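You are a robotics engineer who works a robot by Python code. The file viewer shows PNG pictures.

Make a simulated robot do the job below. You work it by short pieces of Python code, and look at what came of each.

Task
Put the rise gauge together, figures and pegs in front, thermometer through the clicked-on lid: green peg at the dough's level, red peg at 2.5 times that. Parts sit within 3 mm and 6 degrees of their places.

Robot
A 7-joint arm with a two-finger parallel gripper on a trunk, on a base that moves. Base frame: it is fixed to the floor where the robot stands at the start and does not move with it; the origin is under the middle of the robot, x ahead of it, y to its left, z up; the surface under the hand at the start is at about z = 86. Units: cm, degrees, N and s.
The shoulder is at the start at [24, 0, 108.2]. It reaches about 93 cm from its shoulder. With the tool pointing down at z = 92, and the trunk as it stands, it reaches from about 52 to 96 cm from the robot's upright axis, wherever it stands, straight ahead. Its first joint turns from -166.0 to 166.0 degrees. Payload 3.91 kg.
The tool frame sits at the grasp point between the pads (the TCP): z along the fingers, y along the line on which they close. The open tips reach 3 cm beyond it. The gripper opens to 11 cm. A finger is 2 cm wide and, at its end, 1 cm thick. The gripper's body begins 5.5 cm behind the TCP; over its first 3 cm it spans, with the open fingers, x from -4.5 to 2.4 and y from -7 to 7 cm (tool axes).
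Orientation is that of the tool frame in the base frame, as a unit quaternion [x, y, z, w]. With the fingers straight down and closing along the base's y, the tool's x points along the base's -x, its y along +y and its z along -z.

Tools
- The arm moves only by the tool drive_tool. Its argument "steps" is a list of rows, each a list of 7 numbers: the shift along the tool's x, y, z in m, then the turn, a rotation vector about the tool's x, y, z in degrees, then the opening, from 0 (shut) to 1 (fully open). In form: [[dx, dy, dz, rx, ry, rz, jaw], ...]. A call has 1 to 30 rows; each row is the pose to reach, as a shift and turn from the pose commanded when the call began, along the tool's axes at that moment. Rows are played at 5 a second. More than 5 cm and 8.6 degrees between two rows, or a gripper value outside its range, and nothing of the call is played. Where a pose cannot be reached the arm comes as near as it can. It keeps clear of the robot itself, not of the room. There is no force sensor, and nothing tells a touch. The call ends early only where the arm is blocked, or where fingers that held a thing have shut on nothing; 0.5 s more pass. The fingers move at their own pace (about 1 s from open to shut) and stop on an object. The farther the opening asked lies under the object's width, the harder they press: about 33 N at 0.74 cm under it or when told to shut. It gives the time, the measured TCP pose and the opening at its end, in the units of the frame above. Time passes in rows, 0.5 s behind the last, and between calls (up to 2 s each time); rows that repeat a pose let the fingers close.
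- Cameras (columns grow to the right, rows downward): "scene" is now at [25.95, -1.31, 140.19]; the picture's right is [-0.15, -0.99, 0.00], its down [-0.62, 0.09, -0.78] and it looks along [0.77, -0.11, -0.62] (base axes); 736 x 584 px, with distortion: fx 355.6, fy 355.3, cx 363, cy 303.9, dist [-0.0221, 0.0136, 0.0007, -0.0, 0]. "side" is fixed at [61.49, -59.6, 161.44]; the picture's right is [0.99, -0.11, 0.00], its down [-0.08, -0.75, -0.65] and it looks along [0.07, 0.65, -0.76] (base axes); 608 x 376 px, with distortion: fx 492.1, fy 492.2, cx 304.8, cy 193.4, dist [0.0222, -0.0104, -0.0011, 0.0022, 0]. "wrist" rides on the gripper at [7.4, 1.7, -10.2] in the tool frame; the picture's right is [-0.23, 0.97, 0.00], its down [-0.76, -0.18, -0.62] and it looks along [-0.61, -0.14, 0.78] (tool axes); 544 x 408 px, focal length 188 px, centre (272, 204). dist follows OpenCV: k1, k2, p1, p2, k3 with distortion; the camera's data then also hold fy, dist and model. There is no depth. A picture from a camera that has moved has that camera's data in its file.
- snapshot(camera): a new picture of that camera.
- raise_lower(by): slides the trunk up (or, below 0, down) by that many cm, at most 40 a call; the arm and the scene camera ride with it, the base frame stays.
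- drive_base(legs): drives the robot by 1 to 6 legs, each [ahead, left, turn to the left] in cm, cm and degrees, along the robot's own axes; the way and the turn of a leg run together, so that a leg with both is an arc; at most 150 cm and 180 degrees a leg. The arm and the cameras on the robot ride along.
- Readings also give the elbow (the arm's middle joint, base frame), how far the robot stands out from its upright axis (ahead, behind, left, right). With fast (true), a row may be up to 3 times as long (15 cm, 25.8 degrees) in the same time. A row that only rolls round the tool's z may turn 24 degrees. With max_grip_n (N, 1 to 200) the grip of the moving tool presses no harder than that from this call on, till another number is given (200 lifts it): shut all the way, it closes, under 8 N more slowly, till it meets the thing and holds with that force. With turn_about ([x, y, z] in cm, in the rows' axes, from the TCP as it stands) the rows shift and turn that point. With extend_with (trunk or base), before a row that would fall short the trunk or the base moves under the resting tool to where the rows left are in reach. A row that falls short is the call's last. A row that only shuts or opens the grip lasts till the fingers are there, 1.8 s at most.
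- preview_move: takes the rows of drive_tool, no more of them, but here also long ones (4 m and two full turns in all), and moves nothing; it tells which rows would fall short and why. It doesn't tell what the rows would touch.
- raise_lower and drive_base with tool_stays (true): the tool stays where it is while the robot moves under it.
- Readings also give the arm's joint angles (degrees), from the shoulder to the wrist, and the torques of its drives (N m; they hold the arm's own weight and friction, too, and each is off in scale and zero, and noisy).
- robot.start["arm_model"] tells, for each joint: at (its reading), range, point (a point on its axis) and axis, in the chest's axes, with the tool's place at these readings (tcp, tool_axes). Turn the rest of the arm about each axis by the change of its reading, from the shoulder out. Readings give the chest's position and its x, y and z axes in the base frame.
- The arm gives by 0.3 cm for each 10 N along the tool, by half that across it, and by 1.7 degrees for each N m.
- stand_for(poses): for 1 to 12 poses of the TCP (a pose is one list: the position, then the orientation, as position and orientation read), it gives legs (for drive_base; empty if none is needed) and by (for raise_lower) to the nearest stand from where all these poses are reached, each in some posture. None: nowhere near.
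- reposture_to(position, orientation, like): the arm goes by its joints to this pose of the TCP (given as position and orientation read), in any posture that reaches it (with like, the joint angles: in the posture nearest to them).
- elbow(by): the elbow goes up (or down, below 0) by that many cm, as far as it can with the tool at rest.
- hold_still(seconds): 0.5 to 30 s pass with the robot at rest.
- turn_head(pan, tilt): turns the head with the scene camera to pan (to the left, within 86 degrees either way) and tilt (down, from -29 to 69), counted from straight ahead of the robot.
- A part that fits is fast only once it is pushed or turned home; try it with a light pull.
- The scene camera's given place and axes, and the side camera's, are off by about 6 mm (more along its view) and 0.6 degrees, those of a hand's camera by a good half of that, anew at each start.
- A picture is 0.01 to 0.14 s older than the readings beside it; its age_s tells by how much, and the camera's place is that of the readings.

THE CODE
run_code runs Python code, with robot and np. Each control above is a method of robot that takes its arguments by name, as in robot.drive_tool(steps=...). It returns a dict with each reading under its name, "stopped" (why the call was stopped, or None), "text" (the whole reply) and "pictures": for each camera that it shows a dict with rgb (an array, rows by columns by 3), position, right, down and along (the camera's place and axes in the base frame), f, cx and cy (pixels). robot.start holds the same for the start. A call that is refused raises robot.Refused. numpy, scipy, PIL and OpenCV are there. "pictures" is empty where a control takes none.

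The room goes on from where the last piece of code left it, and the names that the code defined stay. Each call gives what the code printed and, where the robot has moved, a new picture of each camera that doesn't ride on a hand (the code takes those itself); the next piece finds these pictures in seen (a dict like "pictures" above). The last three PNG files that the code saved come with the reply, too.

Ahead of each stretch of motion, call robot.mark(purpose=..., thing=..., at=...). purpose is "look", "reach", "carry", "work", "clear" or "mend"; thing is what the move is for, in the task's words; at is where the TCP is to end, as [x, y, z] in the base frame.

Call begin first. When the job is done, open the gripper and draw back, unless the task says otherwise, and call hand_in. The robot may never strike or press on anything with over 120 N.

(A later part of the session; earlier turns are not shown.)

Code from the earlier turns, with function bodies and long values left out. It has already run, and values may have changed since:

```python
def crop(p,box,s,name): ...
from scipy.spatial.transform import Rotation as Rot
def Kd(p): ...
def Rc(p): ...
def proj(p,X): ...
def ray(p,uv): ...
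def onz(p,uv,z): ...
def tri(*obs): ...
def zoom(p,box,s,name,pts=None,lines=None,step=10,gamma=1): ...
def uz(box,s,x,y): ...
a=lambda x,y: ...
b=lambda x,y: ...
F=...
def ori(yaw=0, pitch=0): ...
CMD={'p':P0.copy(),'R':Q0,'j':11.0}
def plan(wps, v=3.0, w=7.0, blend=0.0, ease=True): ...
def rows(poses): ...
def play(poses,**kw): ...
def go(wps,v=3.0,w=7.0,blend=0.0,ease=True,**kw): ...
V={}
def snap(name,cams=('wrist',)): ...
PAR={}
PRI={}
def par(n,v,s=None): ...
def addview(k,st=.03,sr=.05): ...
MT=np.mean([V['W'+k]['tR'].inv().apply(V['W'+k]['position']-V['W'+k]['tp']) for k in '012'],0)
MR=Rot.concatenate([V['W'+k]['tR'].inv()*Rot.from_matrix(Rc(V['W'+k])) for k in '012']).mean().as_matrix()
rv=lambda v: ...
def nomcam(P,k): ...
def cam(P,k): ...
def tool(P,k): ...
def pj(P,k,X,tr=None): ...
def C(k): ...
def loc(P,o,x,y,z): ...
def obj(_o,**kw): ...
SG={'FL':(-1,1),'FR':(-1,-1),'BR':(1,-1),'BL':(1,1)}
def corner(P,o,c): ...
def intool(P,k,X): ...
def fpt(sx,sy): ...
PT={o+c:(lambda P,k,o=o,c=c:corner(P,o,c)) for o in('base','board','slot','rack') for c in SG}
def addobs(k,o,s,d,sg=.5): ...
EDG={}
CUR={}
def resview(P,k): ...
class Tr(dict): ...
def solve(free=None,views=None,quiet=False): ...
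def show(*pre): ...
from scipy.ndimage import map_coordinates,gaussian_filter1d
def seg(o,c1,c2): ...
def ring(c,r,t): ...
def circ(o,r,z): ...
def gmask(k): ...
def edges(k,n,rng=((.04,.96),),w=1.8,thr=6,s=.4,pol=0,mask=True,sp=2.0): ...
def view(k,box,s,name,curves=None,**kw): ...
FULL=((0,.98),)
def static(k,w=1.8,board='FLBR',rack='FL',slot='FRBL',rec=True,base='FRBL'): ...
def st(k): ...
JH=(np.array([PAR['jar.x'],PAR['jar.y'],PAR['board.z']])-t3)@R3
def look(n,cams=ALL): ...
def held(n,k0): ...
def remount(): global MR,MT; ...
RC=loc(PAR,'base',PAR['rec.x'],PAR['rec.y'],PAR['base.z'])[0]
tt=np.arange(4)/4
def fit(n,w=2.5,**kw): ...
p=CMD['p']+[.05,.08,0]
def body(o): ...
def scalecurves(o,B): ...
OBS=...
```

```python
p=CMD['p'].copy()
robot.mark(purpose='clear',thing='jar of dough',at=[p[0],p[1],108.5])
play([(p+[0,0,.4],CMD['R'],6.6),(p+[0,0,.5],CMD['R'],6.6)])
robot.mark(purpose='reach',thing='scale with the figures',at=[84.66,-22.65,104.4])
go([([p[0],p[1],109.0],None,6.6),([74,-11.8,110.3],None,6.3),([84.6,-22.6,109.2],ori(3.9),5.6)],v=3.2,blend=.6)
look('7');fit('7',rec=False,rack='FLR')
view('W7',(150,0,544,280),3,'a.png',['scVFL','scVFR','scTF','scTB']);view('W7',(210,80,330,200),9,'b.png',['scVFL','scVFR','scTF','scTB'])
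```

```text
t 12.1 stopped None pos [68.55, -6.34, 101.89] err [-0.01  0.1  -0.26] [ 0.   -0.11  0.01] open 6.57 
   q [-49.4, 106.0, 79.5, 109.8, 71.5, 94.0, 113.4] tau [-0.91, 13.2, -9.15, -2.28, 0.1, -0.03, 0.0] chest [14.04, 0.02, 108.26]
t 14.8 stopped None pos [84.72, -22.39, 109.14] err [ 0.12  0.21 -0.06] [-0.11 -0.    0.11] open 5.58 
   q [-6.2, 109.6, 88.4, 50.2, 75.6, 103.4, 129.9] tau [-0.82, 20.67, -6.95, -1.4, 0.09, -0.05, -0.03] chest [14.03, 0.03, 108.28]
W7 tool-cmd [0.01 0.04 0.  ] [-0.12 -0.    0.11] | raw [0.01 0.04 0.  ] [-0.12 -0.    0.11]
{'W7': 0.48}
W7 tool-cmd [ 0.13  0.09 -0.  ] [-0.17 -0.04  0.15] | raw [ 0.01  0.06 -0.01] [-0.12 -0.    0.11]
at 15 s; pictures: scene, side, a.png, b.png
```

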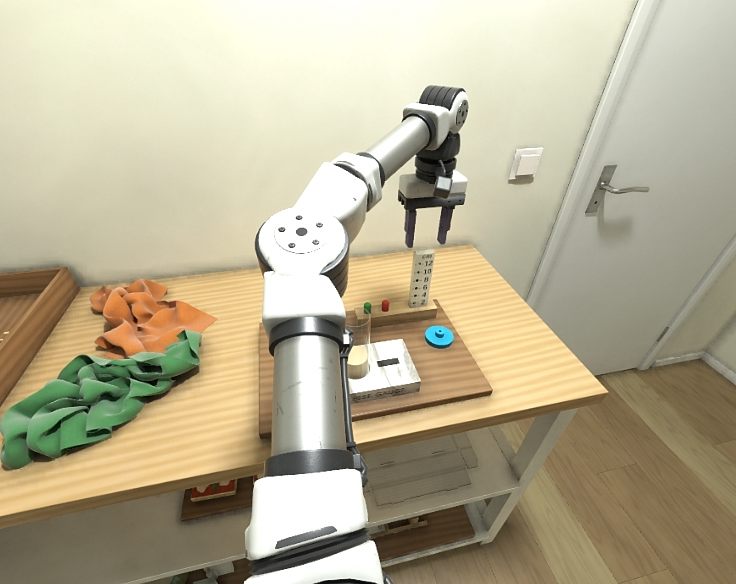

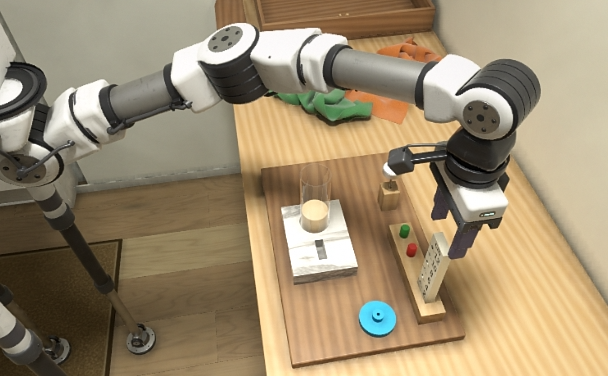

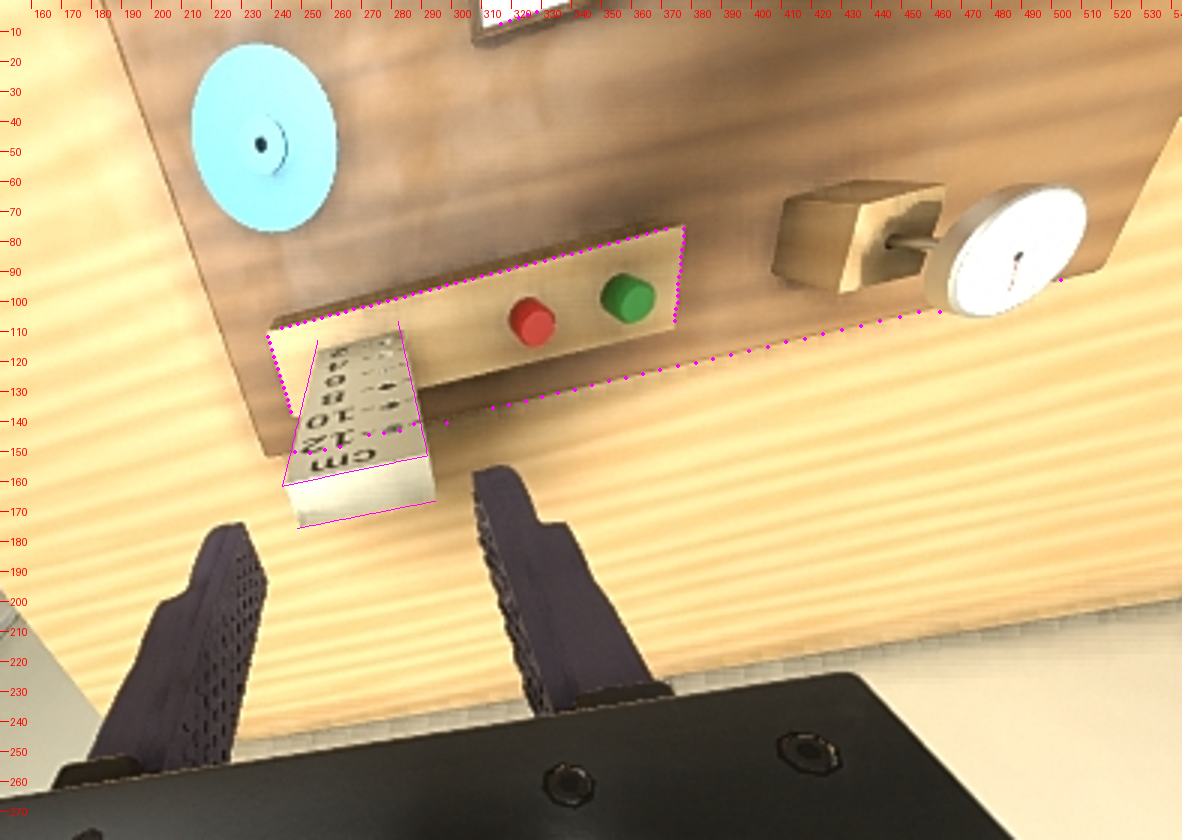

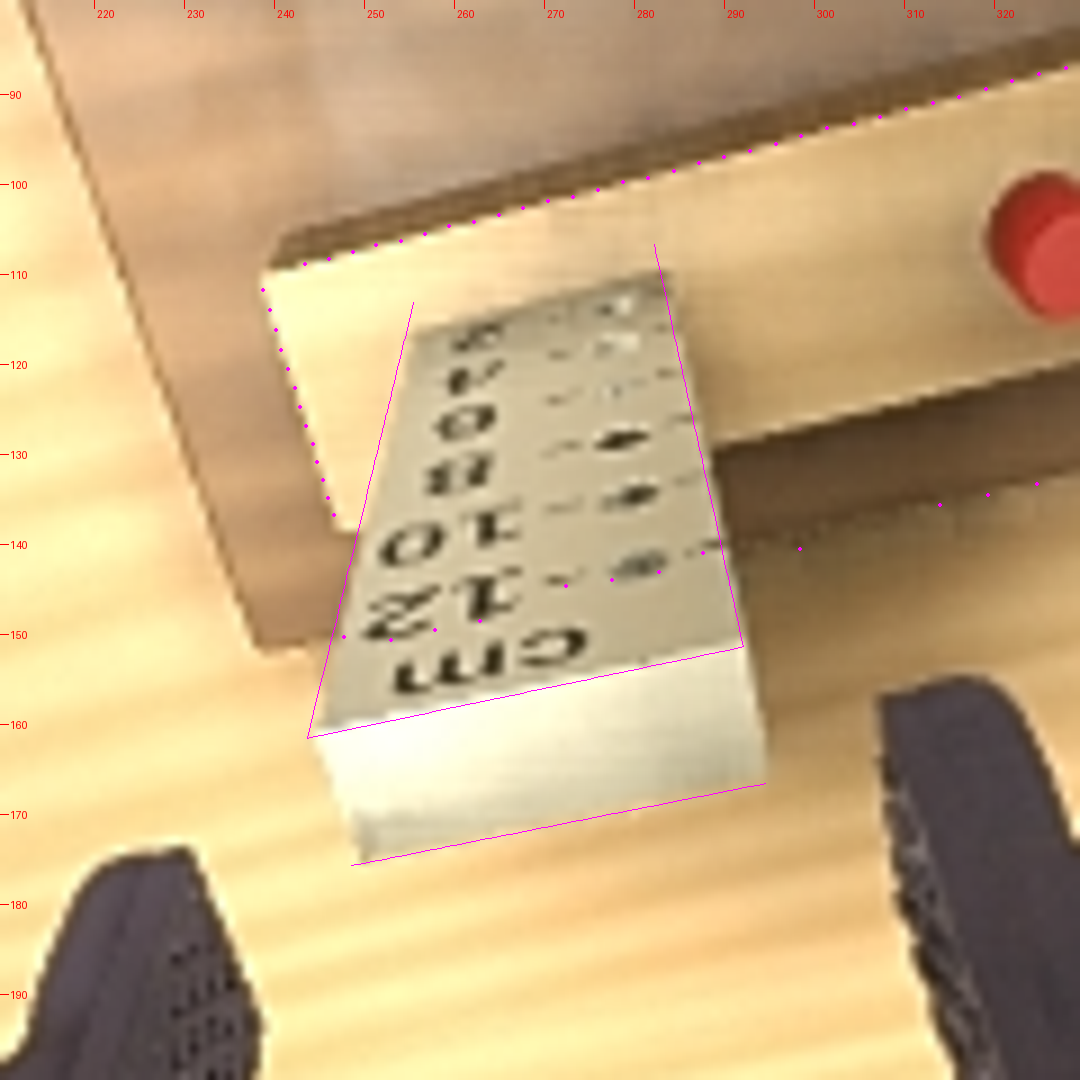

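```python
def edges(k,n,rng=((.04,.96),),w=1.8,thr=6,s=.4,pol=0,mask=True,sp=2.0,ch=(.3,.59,.11),bias=1):
    a=V[k]['rgb'].astype(float)@np.array(ch);ts=[]
    for t0,t1 in rng:
        uv=pj(PAR,k,CUR[n](PAR,k,np.linspace(t0,t1,30)));L=np.linalg.norm(np.diff(uv,axis=0),axis=1).sum()
        ts.append(np.linspace(t0,t1,int(np.clip(L/sp,3,45))))
    t=np.concatenate(ts);uv=pj(PAR,k,CUR[n](PAR,k,t));d=pj(PAR,k,CUR[n](PAR,k,t+1e-4))-uv;d/=np.linalg.norm(d,axis=1)[:,None];nn=np.c_[-d[:,1],d[:,0]]
    m=gmask(k) if mask else np.zeros(a.shape[:2]);H,W=m.shape;out=[];ss=np.arange(-w-2,w+2.01,.1)
    for i in range(len(t)):
        u,v=uv[i]
        if not(3<u<W-4 and 3<v<H-4) or m[int(round(v)),int(round(u))]:continue
        pr=np.mean([map_coordinates(a,[v+ss*nn[i,1]+e*d[i,1],u+ss*nn[i,0]+e*d[i,0]],order=1,mode='nearest') for e in(-.7,0,.7)],0)
        g=gaussian_filter1d(pr,5,order=1)*10
        mg=abs(g) if pol==0 else g*pol
        pk=[j for j in range(1,len(ss)-1) if abs(ss[j])<=w and mg[j]>=mg[j-1] and mg[j]>mg[j+1] and mg[j]>thr]
        if not pk:continue
        j=max(pk,key=lambda j:mg[j]*np.exp(-(ss[j]/w)**2))
        out.append((t[i],uv[i]+ss[j]*nn[i],nn[i],np.sign(g[j])*bias))
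    if len(out)>=2: EDG[(k,n)]=tuple(np.array(x) for x in zip(*out))+(s,)
    else: EDG.pop((k,n),None)
BLUE=dict(ch=(-.7,0,.7),bias=0,pol=-1)
edges('W7','boardB',((.3,.65),),pol=1,thr=10,s=.7);edges('W7','rackB',((.4,.96),),pol=-1,thr=10,s=.6)
for k in('S0','D0','W1','W2','W3','W4','W5','W6','W7'):
    edges(k,'lid',FULL,ch=(0,0,1),pol=-1,thr=15,w=2)
edges('W7','th',FULL,ch=(0,0,1),pol=-1,thr=10,w=2)
addobs('W7',(150,0),3,{'lidhole':(261,145),'thermo':(1018,257),'boardBR':(265,456),'boardBL':(1105,268)})
addobs('W2',(0,0),4,{'lidhole':(240,581)});addobs('W3',(0,0),3,{'lidhole':(52,500)});addobs('W4',(150,50),6,{'lidhole':(70,901)});addobs('W6',(0,150),4,{'lidhole':(618,231)})
addobs('W7',(210,80),9,{'scTFL':(747,645),'scTFR':(312,733),'scTBR':(362,861),'scTBL':(768,777)})
PRI['scd.hx']=(.7,.02);PRI['scd.hy']=(2,.02)
for it in range(2):
    for k in('W2','W7','D0'):
        edges(k,'scVFR',((.05,.75),),thr=5);edges(k,'scVFL',((.05,.75),),thr=5)
        for e in 'FB':edges(k,'scT'+e,((.15,.85),),ch=(0,0,1),pol=-1,thr=8)
    edges('W2','scVBL',((.4,.75),),thr=5)
    solve()
show('Wt','Wr','Wf','base','rack','lid','th','sc','fin');st('W7')
view('W7',(200,0,544,200),4,'a.png',['knob'])
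```

```text
{'D0': 0.51, 'S0': 0.53, 'W0': 0.51, 'W1': 0.41, 'W2': 0.76, 'W3': 0.48, 'W4': 0.61, 'W5': 0.38, 'W6': 0.33, 'W7': 0.95}
{'D0': 0.52, 'S0': 0.53, 'W0': 0.51, 'W1': 0.41, 'W2': 0.83, 'W3': 0.48, 'W4': 0.61, 'W5': 0.38, 'W6': 0.33, 'W7': 0.91}
Wt0=0.045(0.02)  Wt1=-0.123(0.17)  Wt2=0.488(0.22)
Wr0=-0.385(0.06)  Wr1=0.181(0.06)  Wr2=0.151(0.07)
Wf=0.003(0.00)
base.x=68.672(0.07)  base.y=-9.619(0.03)  base.a=3.883(0.08)  base.hx=5.493(0.01)  base.hy=7.482(0.01)  base.z=90.896(0.27)
rack.x=84.254(0.07)  rack.y=-17.584(0.04)  rack.a=3.902(0.10)  rack.hx=1.987(0.01)  rack.hy=8.981(0.02)  rack.z=90.919(0.27)
lid.x=76.437(0.07)  lid.y=-25.262(0.04)  lid.r=2.916(0.01)  lid.z=89.045(0.27)  lid.rk=0.900(0.00)  lid.zk=90.130(0.27)
th.x=83.044(0.07)  th.y=-1.512(0.03)  th.r=1.673(0.01)  th.z=98.088(0.27)
sc.x=84.608(0.07)  sc.y=-22.568(0.04)  sc.z=104.508(0.27)  sc.a=4.461(0.16)  sc.rx=-0.013(0.12)  sc.ry=-0.007(0.11)  scd.hx=0.722(0.00)  scd.hy=1.992(0.01)  scd.L=16.000(0.00)  scd.hy0=0.900(0.00)  scd.h12=2.500(0.00)
fin.z=2.744(0.27)  fin.hx=0.947(0.02)  fin.o=0.068(0.04)
W7 tool-cmd [ 0.09  0.08 -0.04] [-0.15 -0.03  0.13] | raw [ 0.01  0.06 -0.01] [-0.12 -0.    0.11]
at 15 s; pictures: a.png
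```

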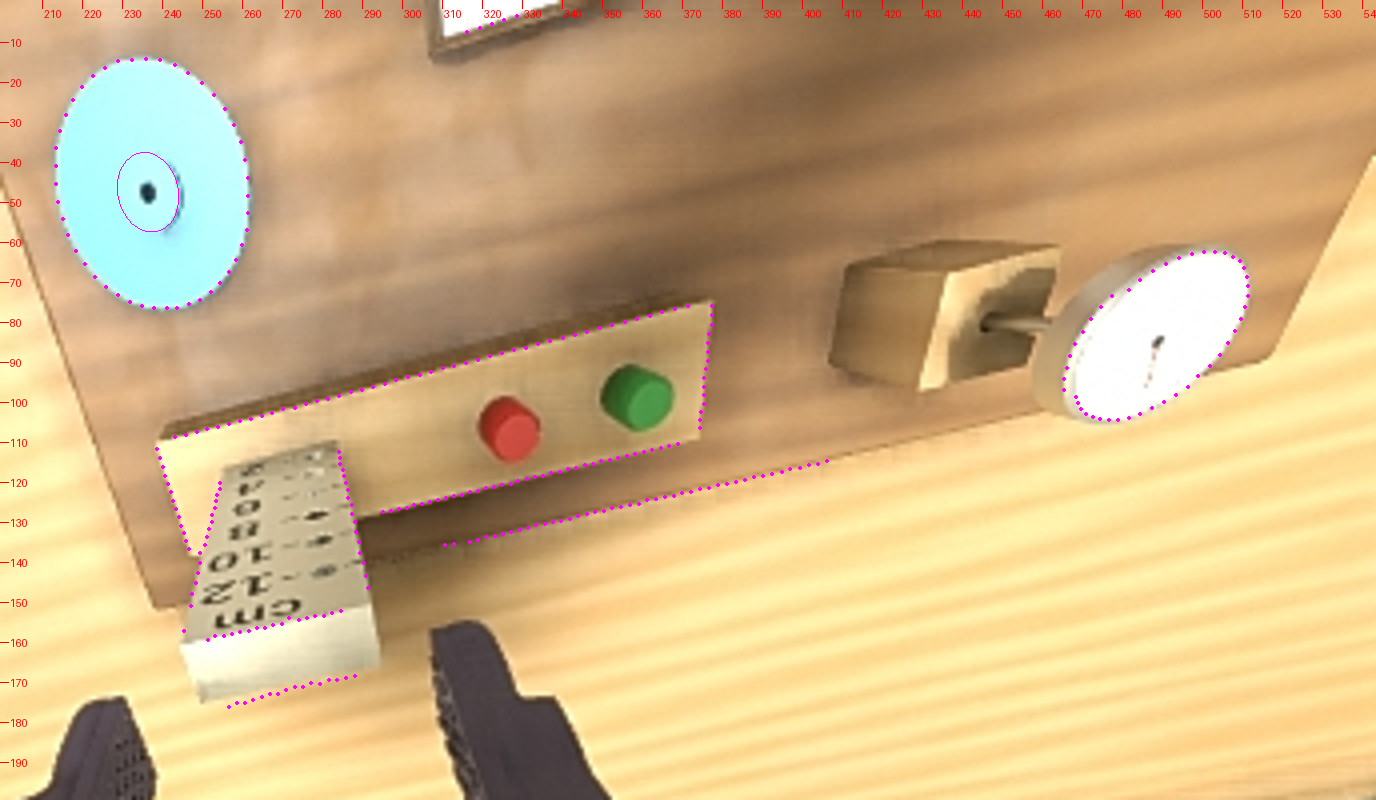

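```python
EDG.pop(('W7','scTB'));EDG.pop(('W2','scVFL'),None)
for k in('W2','W7','D0'): edges(k,'scTF',((.15,.85),),pol=-1,thr=8)
edges('W2','scTB',((.15,.85),),pol=-1,thr=8);edges('D0','scTB',((.15,.85),),pol=-1,thr=8)
PRI['Wf']=(0,.001)
solve();show('sc','base','Wb')
G=np.array([PAR['sc.x']-.06,PAR['sc.y']-.02,104.4])
go([(G+[0,0,3],None,5.3),(G,None,5.0)],v=2.2)
go([(None,None,0)],max_grip_n=25)
look('8');fit('8',rec=False,rack='FLR',board='',base='',slot='')
view('W8',(190,60,390,240),6,'a.png',['scVFL','scVFR','scTF','scTB'])
```

```text
{'D0': 0.52, 'S0': 0.53, 'W0': 0.51, 'W1': 0.41, 'W2': 0.7, 'W3': 0.49, 'W4': 0.61, 'W5': 0.38, 'W6': 0.33, 'W7': 0.84}
sc.x=84.576(0.07)  sc.y=-22.571(0.04)  sc.z=104.513(0.27)  sc.a=4.032(0.22)  sc.rx=-0.011(0.12)  sc.ry=-0.085(0.11)  scd.hx=0.697(0.01)  scd.hy=1.997(0.01)  scd.L=16.000(0.00)  scd.hy0=0.900(0.00)  scd.h12=2.500(0.00)
base.x=68.649(0.07)  base.y=-9.621(0.03)  base.a=3.865(0.08)  base.hx=5.493(0.01)  base.hy=7.487(0.01)  base.z=90.899(0.27)
Wbias=0.199(0.03)
t 16.2 stopped None pos [84.53, -22.54, 104.16] err [ 0.01  0.05 -0.24] [-0.11 -0.12  0.23] open 5.16 
   q [-9.1, 106.0, 89.4, 57.1, 76.8, 99.0, 126.8] tau [0.0, 19.96, -7.26, -1.78, -0.01, 0.12, 0.02] chest [14.03, 0.02, 108.28]
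t 17.2 stopped None pos [84.53, -22.55, 104.16] err [ 0.01  0.04 -0.24] [-0.11 -0.12  0.11] open 3.93 
   q [-9.1, 106.0, 89.4, 57.1, 76.8, 99.0, 126.8] tau [-0.22, 20.23, -7.56, -1.73, 0.02, 0.07, -0.01] chest [14.03, 0.02, 108.28]
W8 tool-cmd [ 0.17  0.05 -0.18] [-0.11 -0.1   0.13] | raw [ 0.17  0.05 -0.18] [-0.11 -0.1   0.13]
{'W8': 0.2}
W8 tool-cmd [ 0.01  0.03 -0.18] [-0.11 -0.06  0.15] | raw [ 0.17  0.05 -0.19] [-0.11 -0.11  0.12]
at 17 s; pictures: scene, side, a.png
```

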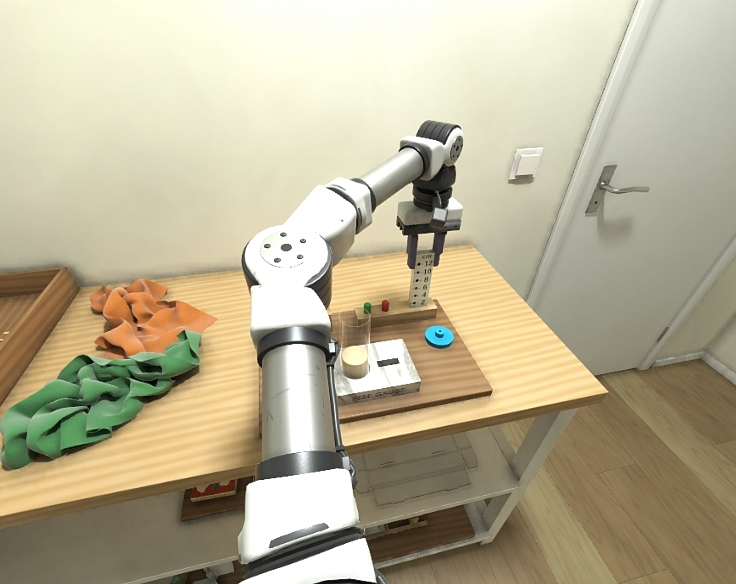

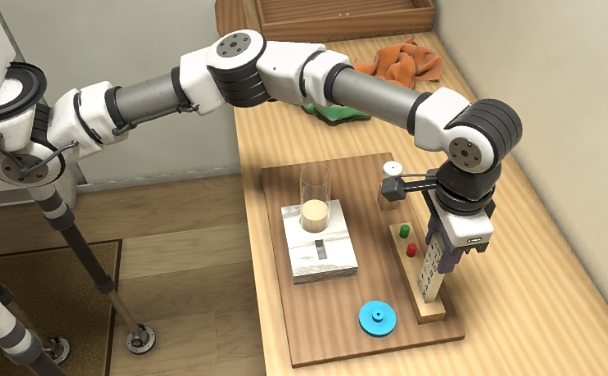

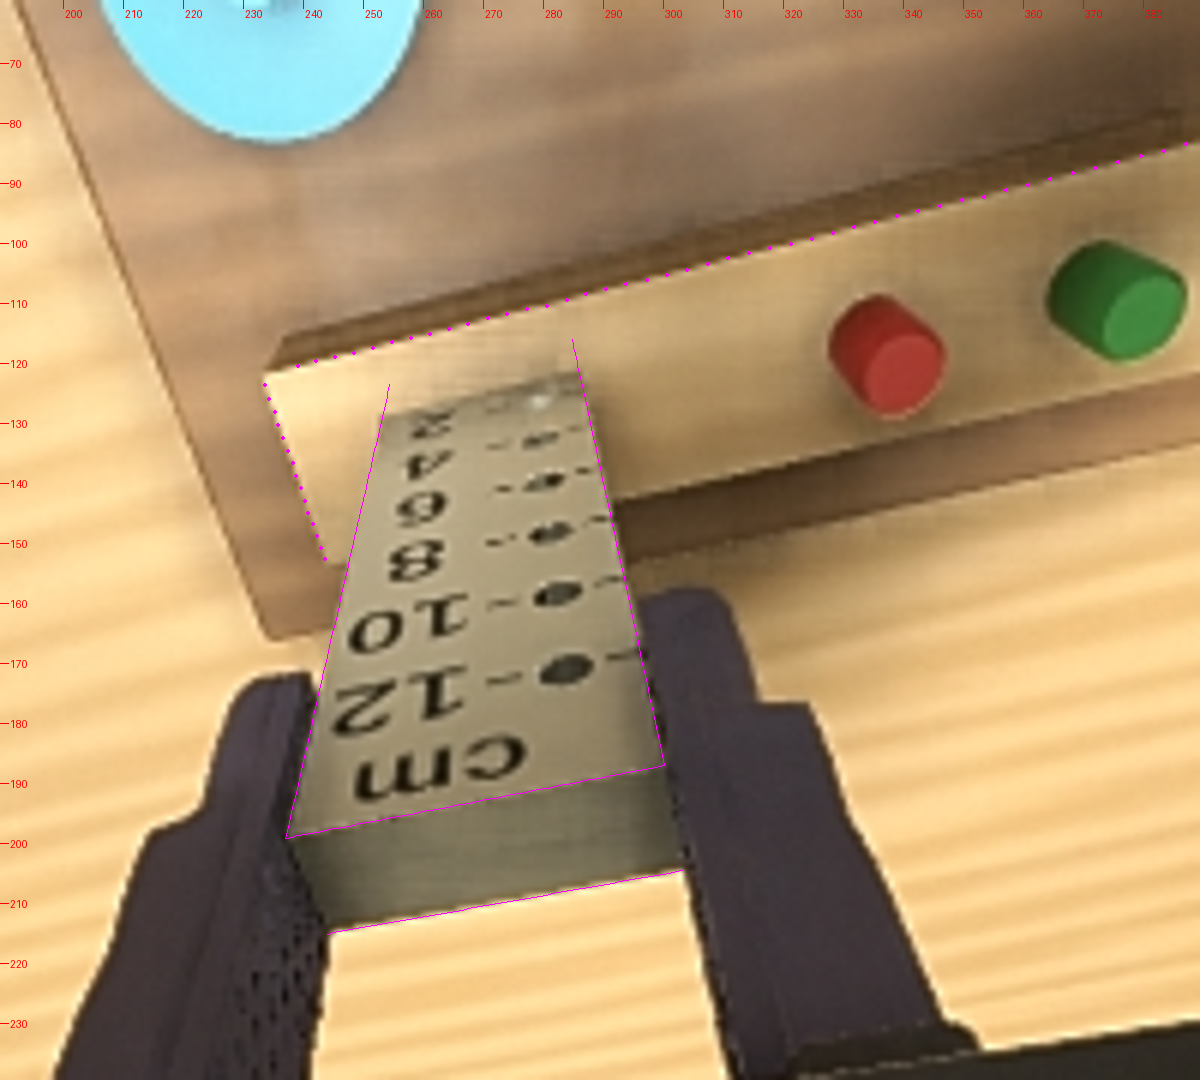

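```python
addobs('W8',(190,60),6,{'scH12':(566,669),'scH10':(558,594),'scH8':(551,532),'scH6':(546,481),'scH4':(541,439)},.35)
addobs('W7',(210,80),9,{'scH12':(639,564),'scH10':(631,496),'scH8':(623,439)},.4)
addobs('S0',(400,240),16,{'scH12':(305,383),'scH10':(291,516),'scH8':(277,642),'scH6':(265,767),'scH4':(253,886)},.4)
edges('W8','lid',FULL,pol=-1,thr=10);edges('W8','rackB',((.4,.96),),pol=-1,thr=10,s=.6);edges('W8','scVFR',((.2,.45),),thr=5);edges('W8','scVFL',((.2,.45),),thr=5);edges('W8','scTB',((.15,.85),),pol=1,thr=8)
solve();show('sc')
SL=loc(PAR,'base',PAR['slot.x'],PAR['slot.y'],PAR['base.z'])[0];print(SL)
t8,R8=tool(PAR,'W8');off=t8-[PAR['sc.x'],PAR['sc.y'],0];print(off)
robot.mark(purpose='carry',thing='scale with the figures',at=[SL[0],SL[1],104.2])
p=CMD['p'].copy();q=np.array([SL[0]+off[0],SL[1]+off[1]+.03,0])
go([(p+[0,0,4.8],None,None),(q+[0,-.2,109.3],ori(3.8),None),(q+[0,0,107.7],None,None)],v=2.5,blend=.5)
look('9');fit('9',rec=False,slot='',rack='',board='')
def hb(k0,o):
    def B(P,k):
        a,A=tool(P,k0);t,R=body(o)(P,k0);b,Bm=tool(P,k);return b+Bm@A.T@(t-a),Bm@A.T@R
    return B
scalecurves('hs',hb('W8','sc'))
view('W9',(190,60,390,240),6,'a.png',['hsVFL','hsVFR','hsTF','hsTB','hsBF','slotF']);view('W9',(235,95,305,150),16,'b.png')
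view('D9',(290,170,350,275),11,'c.png',['hsVFR','hsVBR','hsBR'])
```

```text
{'D0': 0.52, 'S0': 0.54, 'W0': 0.51, 'W1': 0.41, 'W2': 0.71, 'W3': 0.49, 'W4': 0.61, 'W5': 0.38, 'W6': 0.33, 'W7': 0.84, 'W8': 0.24}
sc.x=84.600(0.07)  sc.y=-22.560(0.03)  sc.z=104.505(0.27)  sc.a=4.146(0.20)  sc.rx=-0.007(0.11)  sc.ry=-0.072(0.11)  scd.hx=0.701(0.01)  scd.hy=1.994(0.01)  scd.L=16.000(0.00)  scd.hy0=1.105(0.01)  scd.h12=2.295(0.03)
[ 68.86 -12.62  90.88]
[ -0.05  -0.   104.23]
t 20.0 stopped None pos [68.8, -12.62, 107.52] err [-0.01 -0.03 -0.18] [-0.11 -0.    0.33] open 3.93 
   q [-40.0, 111.0, 76.7, 102.6, 66.4, 97.4, 109.3] tau [-0.81, 13.58, -8.82, -3.53, 0.03, 0.0, 0.07] chest [14.04, 0.02, 108.27]
W9 tool-cmd [-0.03  0.08 -0.16] [-0.17 -0.06  0.28] | raw [-0.03  0.08 -0.16] [-0.17 -0.06  0.28]
{'W9': 0.54}
W9 tool-cmd [-0.01 -0.01 -0.13] [-0.17 -0.05  0.33] | raw [-0.03  0.07 -0.16] [-0.17 -0.05  0.29]
at 20 s; pictures: scene, side, a.png, b.png, c.png
```

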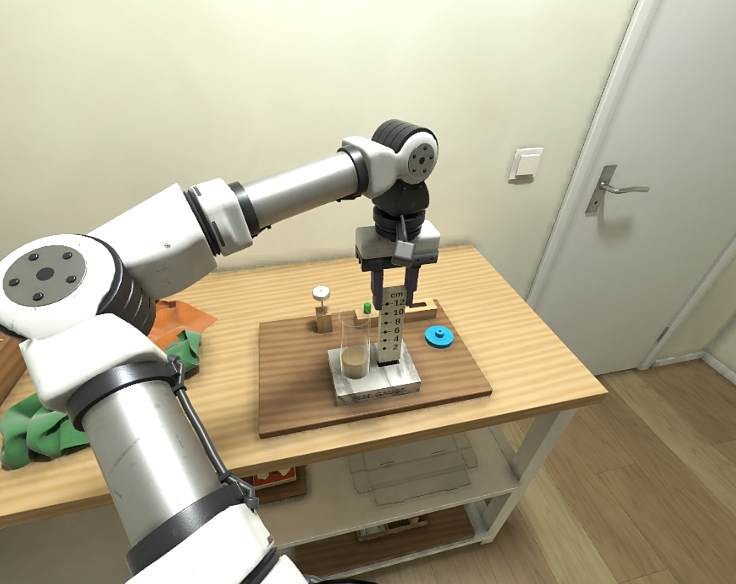

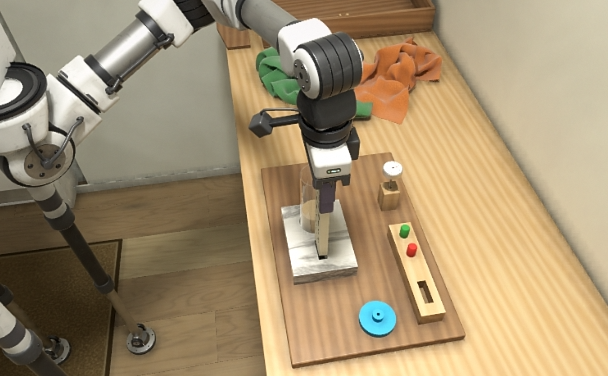

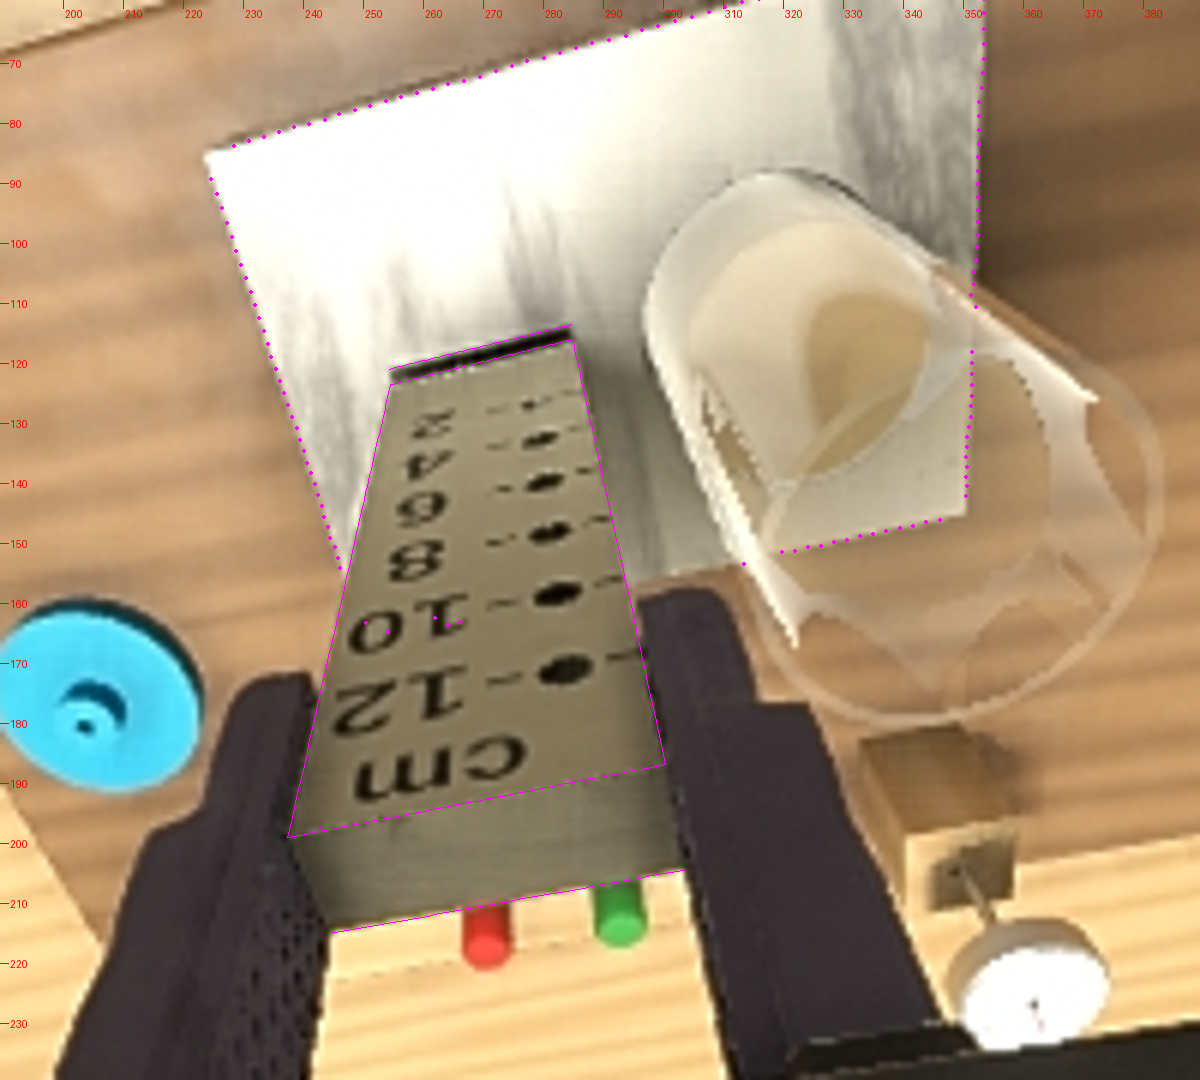

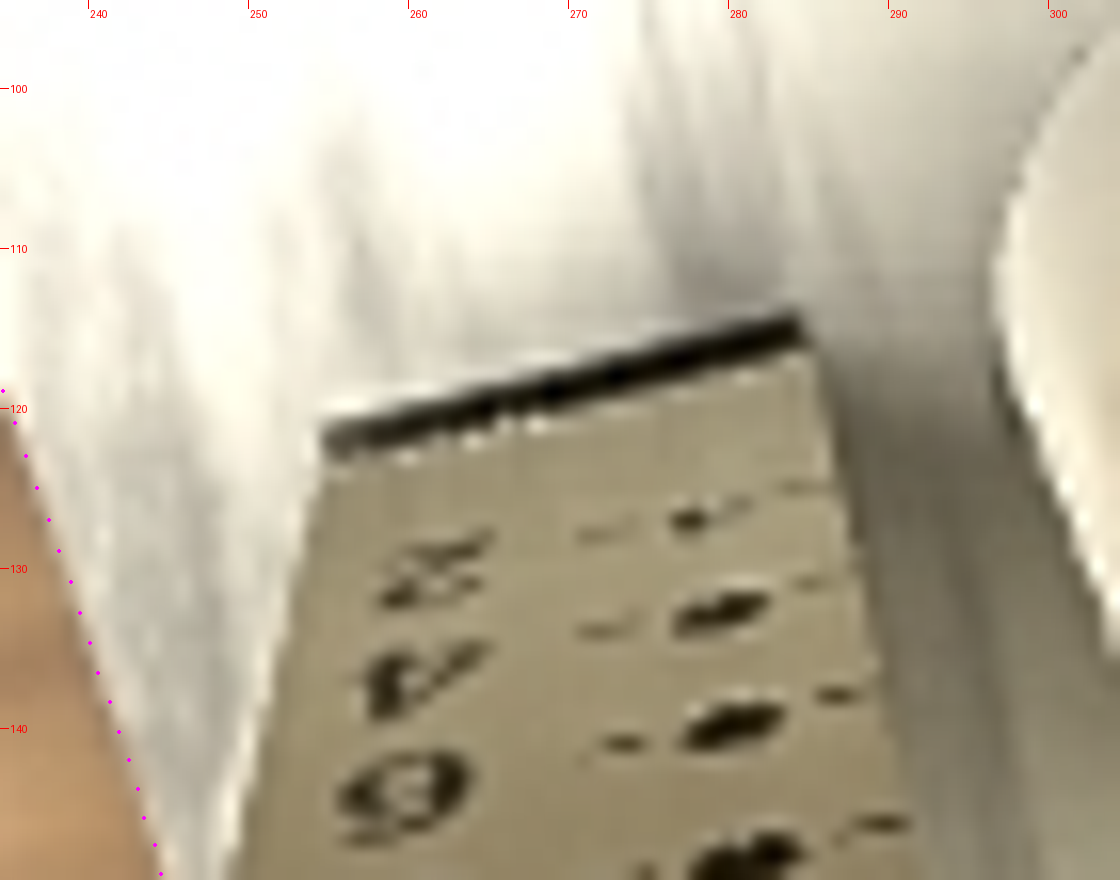

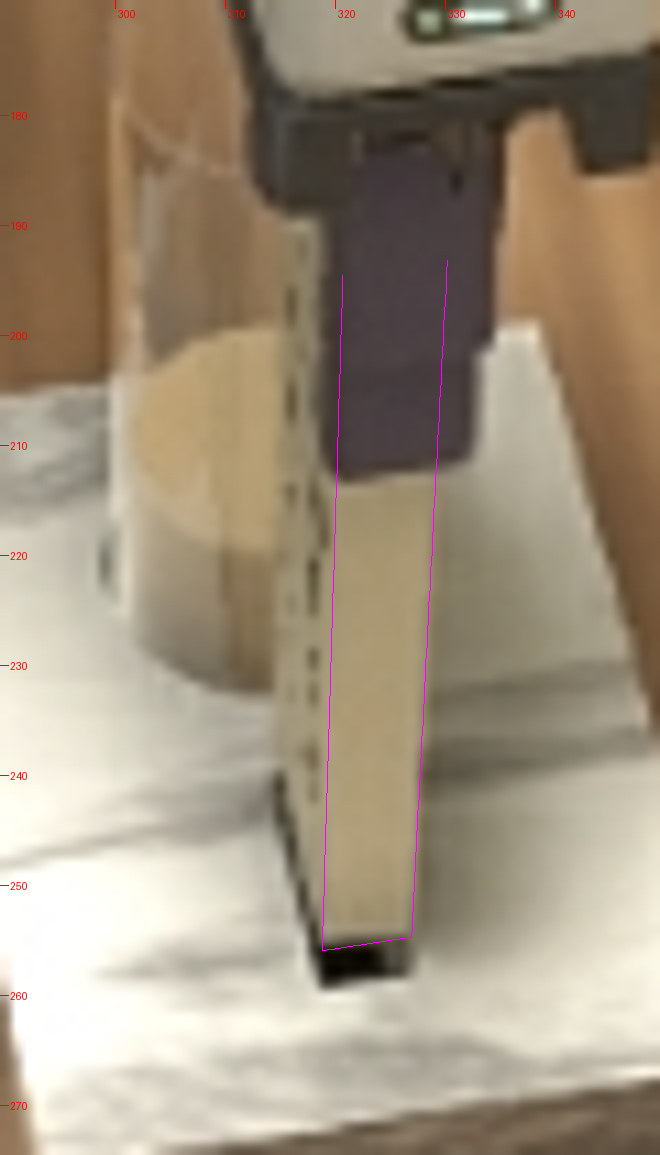

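```python
edges('W9','baseB',((.7,.96),),pol=-1,thr=8);edges('W9','baseR',((.04,.75),),pol=-1,thr=12);edges('W9','slotF',((.1,.9),),pol=1,thr=12);edges('W9','lid',FULL,pol=-1,thr=10)
solve(['W9_'],['W9']);st('W9')
def sbot(k):
    t,R=hb('W8','sc')(PAR,k);print('bottom',t-16*R[:,2]-SL,'top',t-SL,Rot.from_matrix(R).as_rotvec(degrees=True));return t-16*R[:,2]-SL
e=sbot('W9')
p=CMD['p']-[e[0],e[1]*.7,0]
go([(p-[0,0,.5],ori(3.6),None),(p-[0,0,1.4],None,None)],v=.5)
look('10');fit('10',rec=False,slot='',rack='',board='',base='FRL');e=sbot('W10')
view('W10',(190,60,390,240),6,'a.png',['hsVFL','hsVFR','hsTF','hsTB','hsBF','slotF'])
view('D10',(290,170,350,275),11,'c.png',['hsVFR','hsVBR','hsBR'])
```

```text
{'W9': 0.39}
W9 tool-cmd [-0.01 -0.02 -0.15] [-0.12 -0.03  0.31] | raw [-0.03  0.07 -0.16] [-0.17 -0.05  0.29]
bottom [0.   0.02 0.95] top [-0.01  0.02 16.95] [-0.02 -0.03  4.23]
t 21.3 stopped None pos [68.88, -12.58, 106.22] err [ 0.07  0.02 -0.08] [-0.11 -0.   -0.05] open 3.93 
   q [-40.0, 110.0, 77.7, 103.6, 67.6, 96.5, 109.4] tau [-0.47, 13.67, -8.78, -3.53, 0.12, 0.05, 0.08] chest [14.04, 0.02, 108.27]
W10 tool-cmd [ 0.1  -0.15 -0.08] [-0.19  0.06 -0.09] | raw [ 0.1  -0.15 -0.08] [-0.19  0.06 -0.09]
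{'W10': 0.56}
W10 tool-cmd [ 0.06  0.   -0.09] [-0.11  0.04  0.  ] | raw [ 0.1  -0.13 -0.08] [-0.18  0.06 -0.08]
bottom [ 0.05  0.01 -0.39] top [ 0.06  0.02 15.61] [-0.01  0.04  3.71]
at 21 s; pictures: scene, side, a.png, c.png
```

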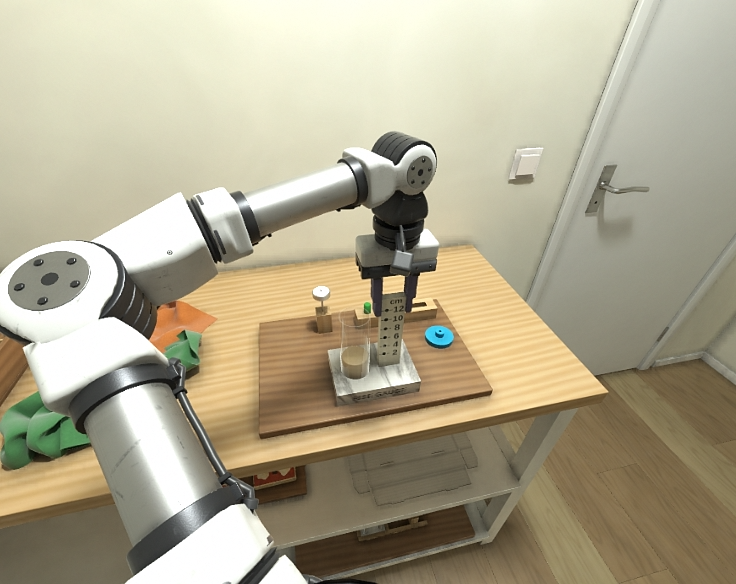

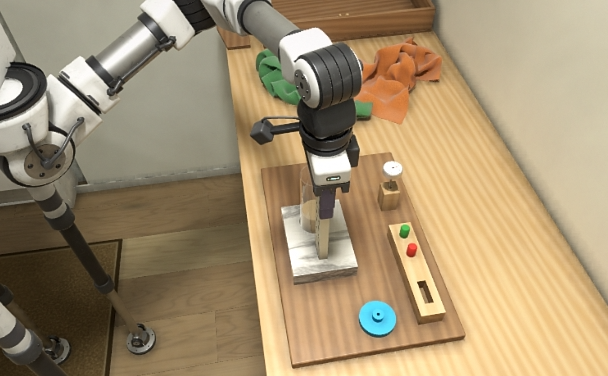

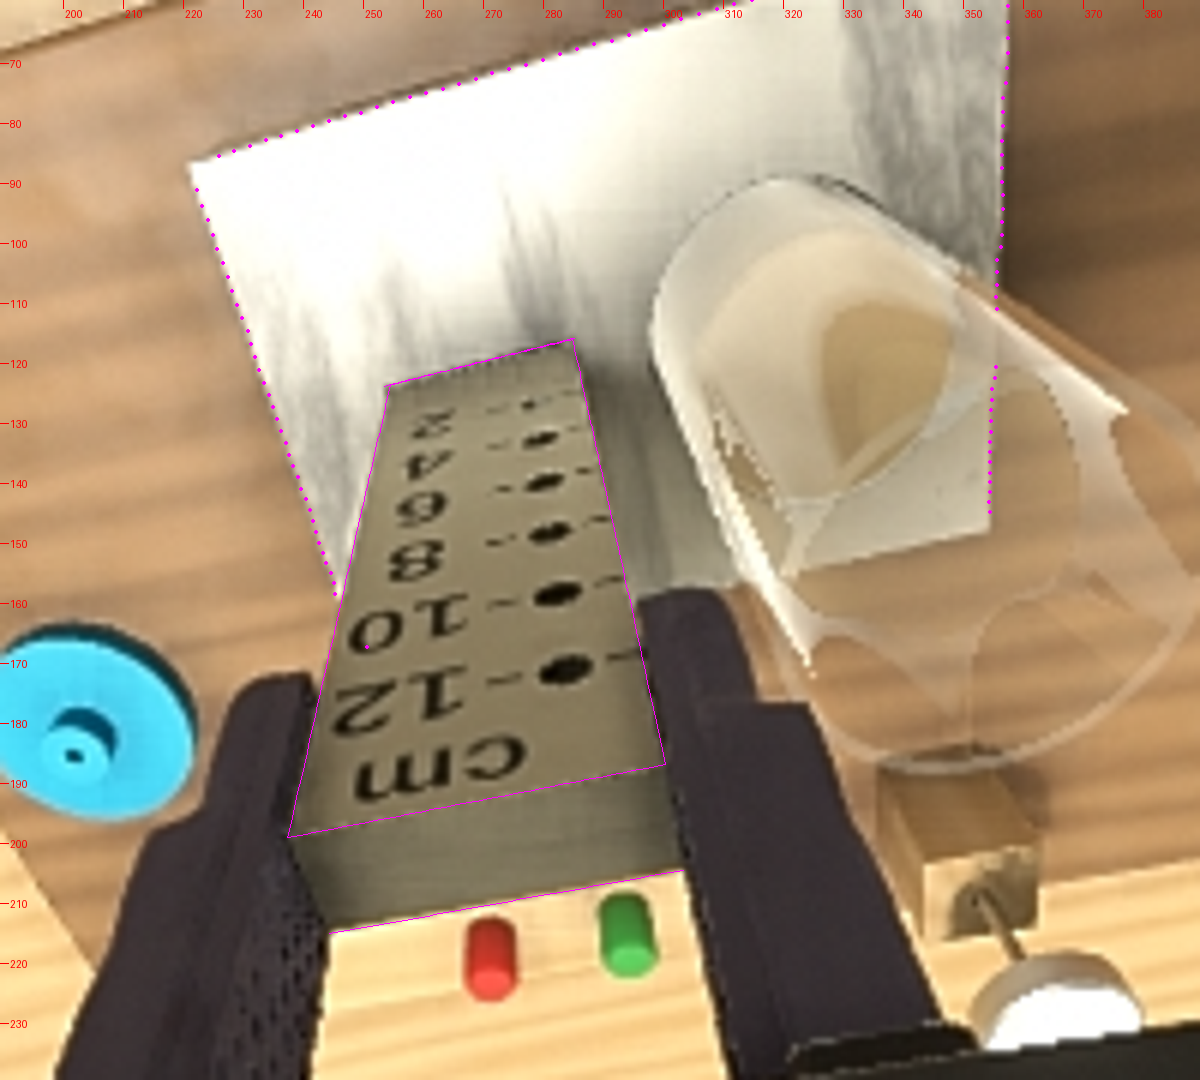

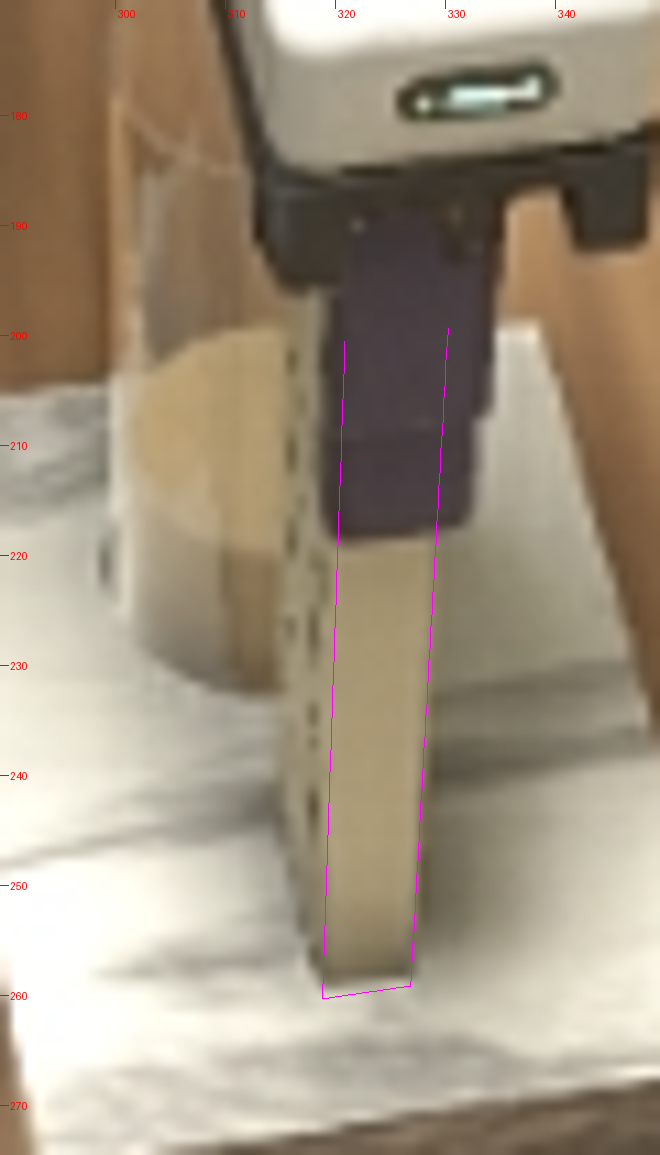

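```python
p=CMD['p']+[-.04,-.02,0]
robot.mark(purpose='work',thing='scale with the figures',at=[p[0],p[1],104.2])
R=CMD['R'];play([(p-[0,0,d],R,0) for d in(.5,1.1,1.6,2.0,2.35,2.65)])
look('11');fit('11',rec=False,slot='',rack='',board='',base='FRL');e=sbot('W11')
view('W11',(190,60,420,240),5,'a.png',['hsVFL','hsVFR','hsTF','hsTB','slotF'])
view('S11',(320,260,440,400),7,'c.png')
```

```text
t 22.7 stopped None pos [68.82, -12.71, 104.17] err [ 0.05 -0.09  0.52] [ 0.01 -0.34  0.07] open 3.93 
   q [-40.0, 108.6, 79.4, 105.2, 69.5, 94.8, 108.6] tau [0.19, 10.93, -4.09, -1.07, -0.2, -0.36, 0.02] chest [13.85, -0.12, 108.29]
W11 tool-cmd [-0.    0.03  0.65] [ 0.05 -0.32 -0.14] | raw [-0.    0.03  0.65] [ 0.05 -0.32 -0.14]
{'W11': 0.41}
W11 tool-cmd [ 0.01 -0.02  0.59] [ 0.03 -0.33  0.03] | raw [0.   0.02 0.64] [ 0.04 -0.32 -0.12]
bottom [ 0.05  0.02 -2.35] top [-0.04 -0.02 13.65] [ 0.12 -0.33  3.73]
at 23 s; pictures: scene, side, a.png, c.png
```

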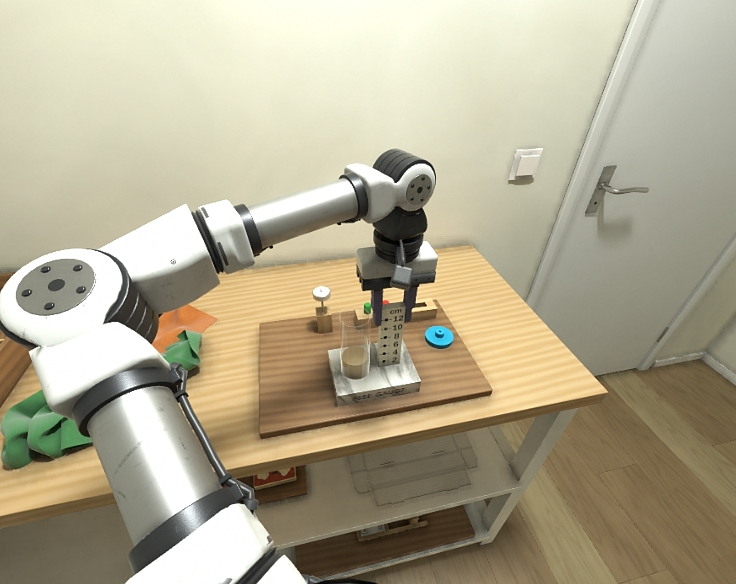

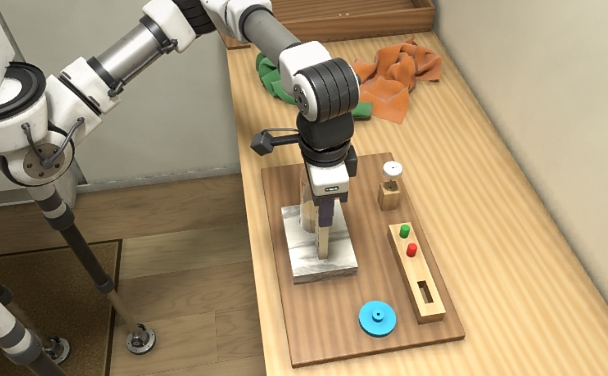

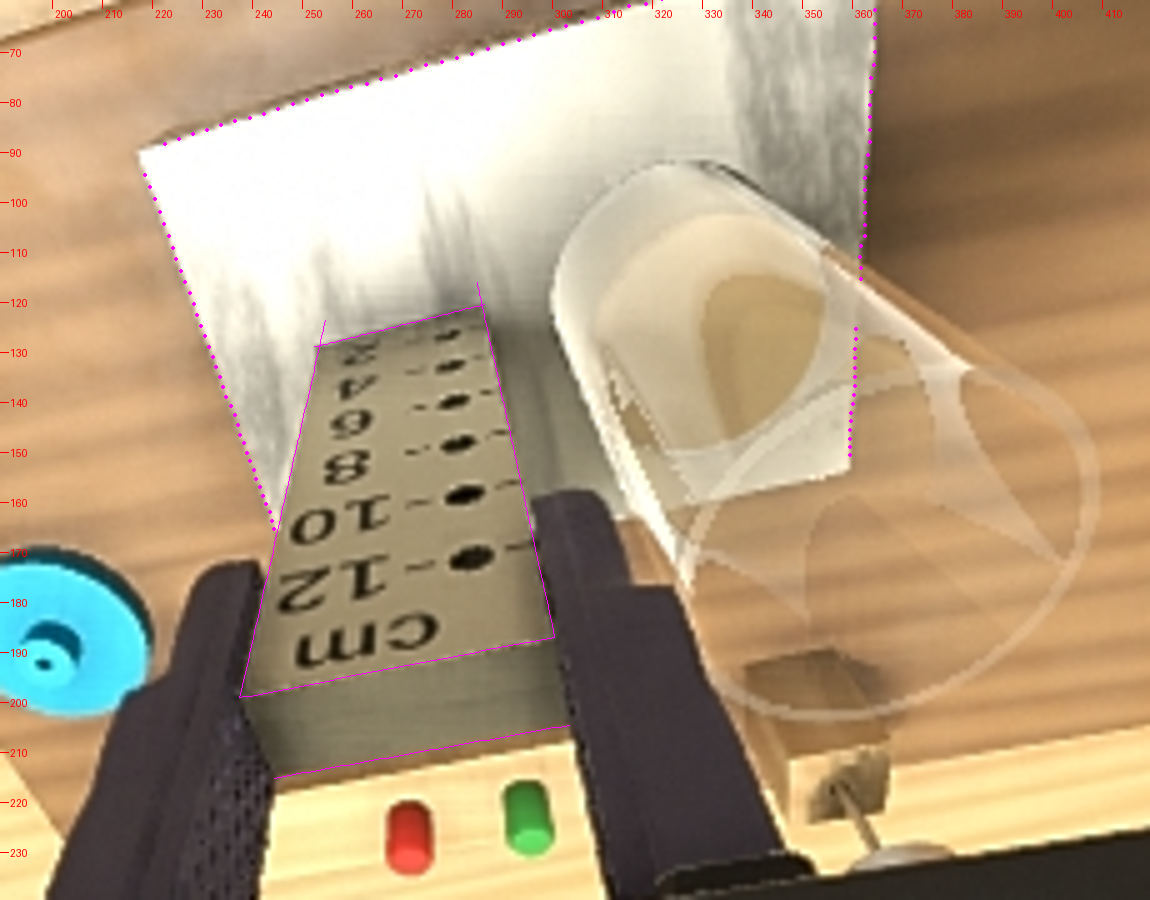

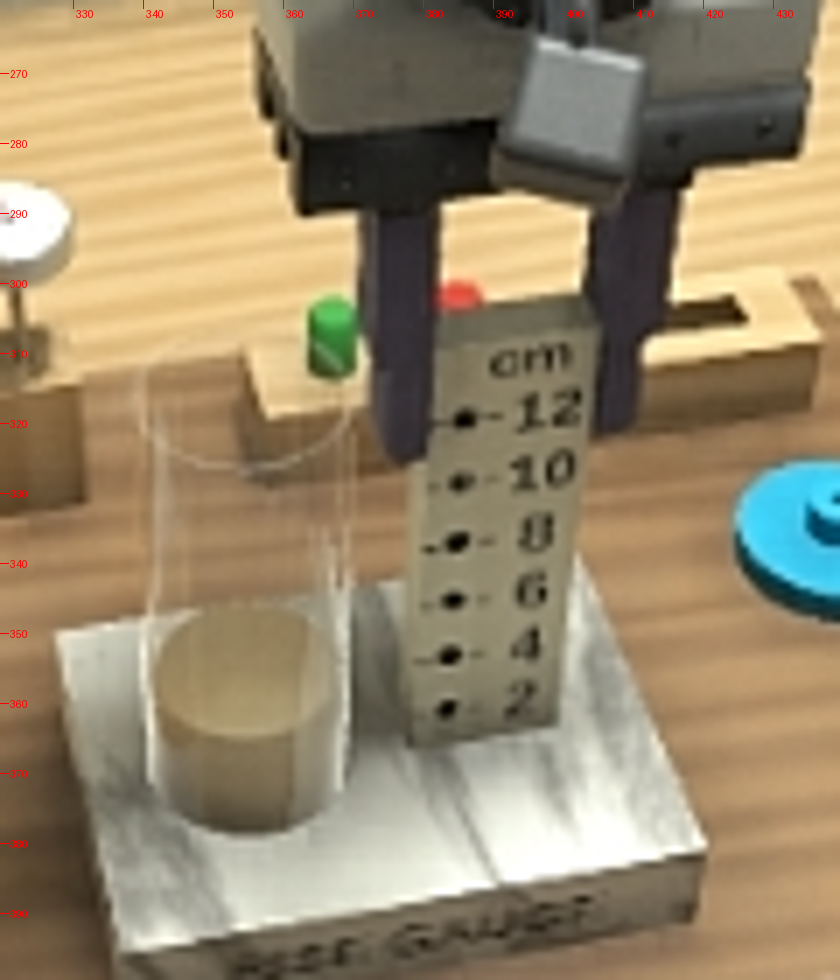

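```python
p=CMD['p'].copy();R=CMD['R']
play([(p+[0,0,d],R,0) for d in(.45,.7,.95,1.15)],max_grip_n=3)
look('12');fit('12',rec=False,slot='',rack='',board='',base='FRL');e=sbot('W12')
view('W12',(190,60,420,240),5,'a.png',['hsVFL','hsVFR','hsTF','hsTB','slotF'])
```

```text
t 23.8 stopped None pos [68.76, -12.63, 104.75] err [-0.01 -0.01 -0.05] [-0.11 -0.   -0.05] open 4.0 
   q [-40.2, 108.9, 78.8, 104.8, 68.8, 95.3, 108.9] tau [-1.25, 14.12, -9.07, -2.9, 0.08, 0.18, 0.03] chest [13.96, 0.09, 108.19]
W12 tool-cmd [ 0.01  0.02 -0.21] [-0.14 -0.05  0.05] | raw [ 0.01  0.02 -0.21] [-0.14 -0.05  0.05]
{'W12': 0.38}
W12 tool-cmd [ 0.02  0.06 -0.08] [-0.09 -0.05  0.05] | raw [ 0.    0.02 -0.2 ] [-0.14 -0.04  0.04]
bottom [-0.    0.07 -1.88] top [-0.02  0.07 14.12] [ 0.01 -0.06  3.75]
at 24 s; pictures: scene, side, a.png
```

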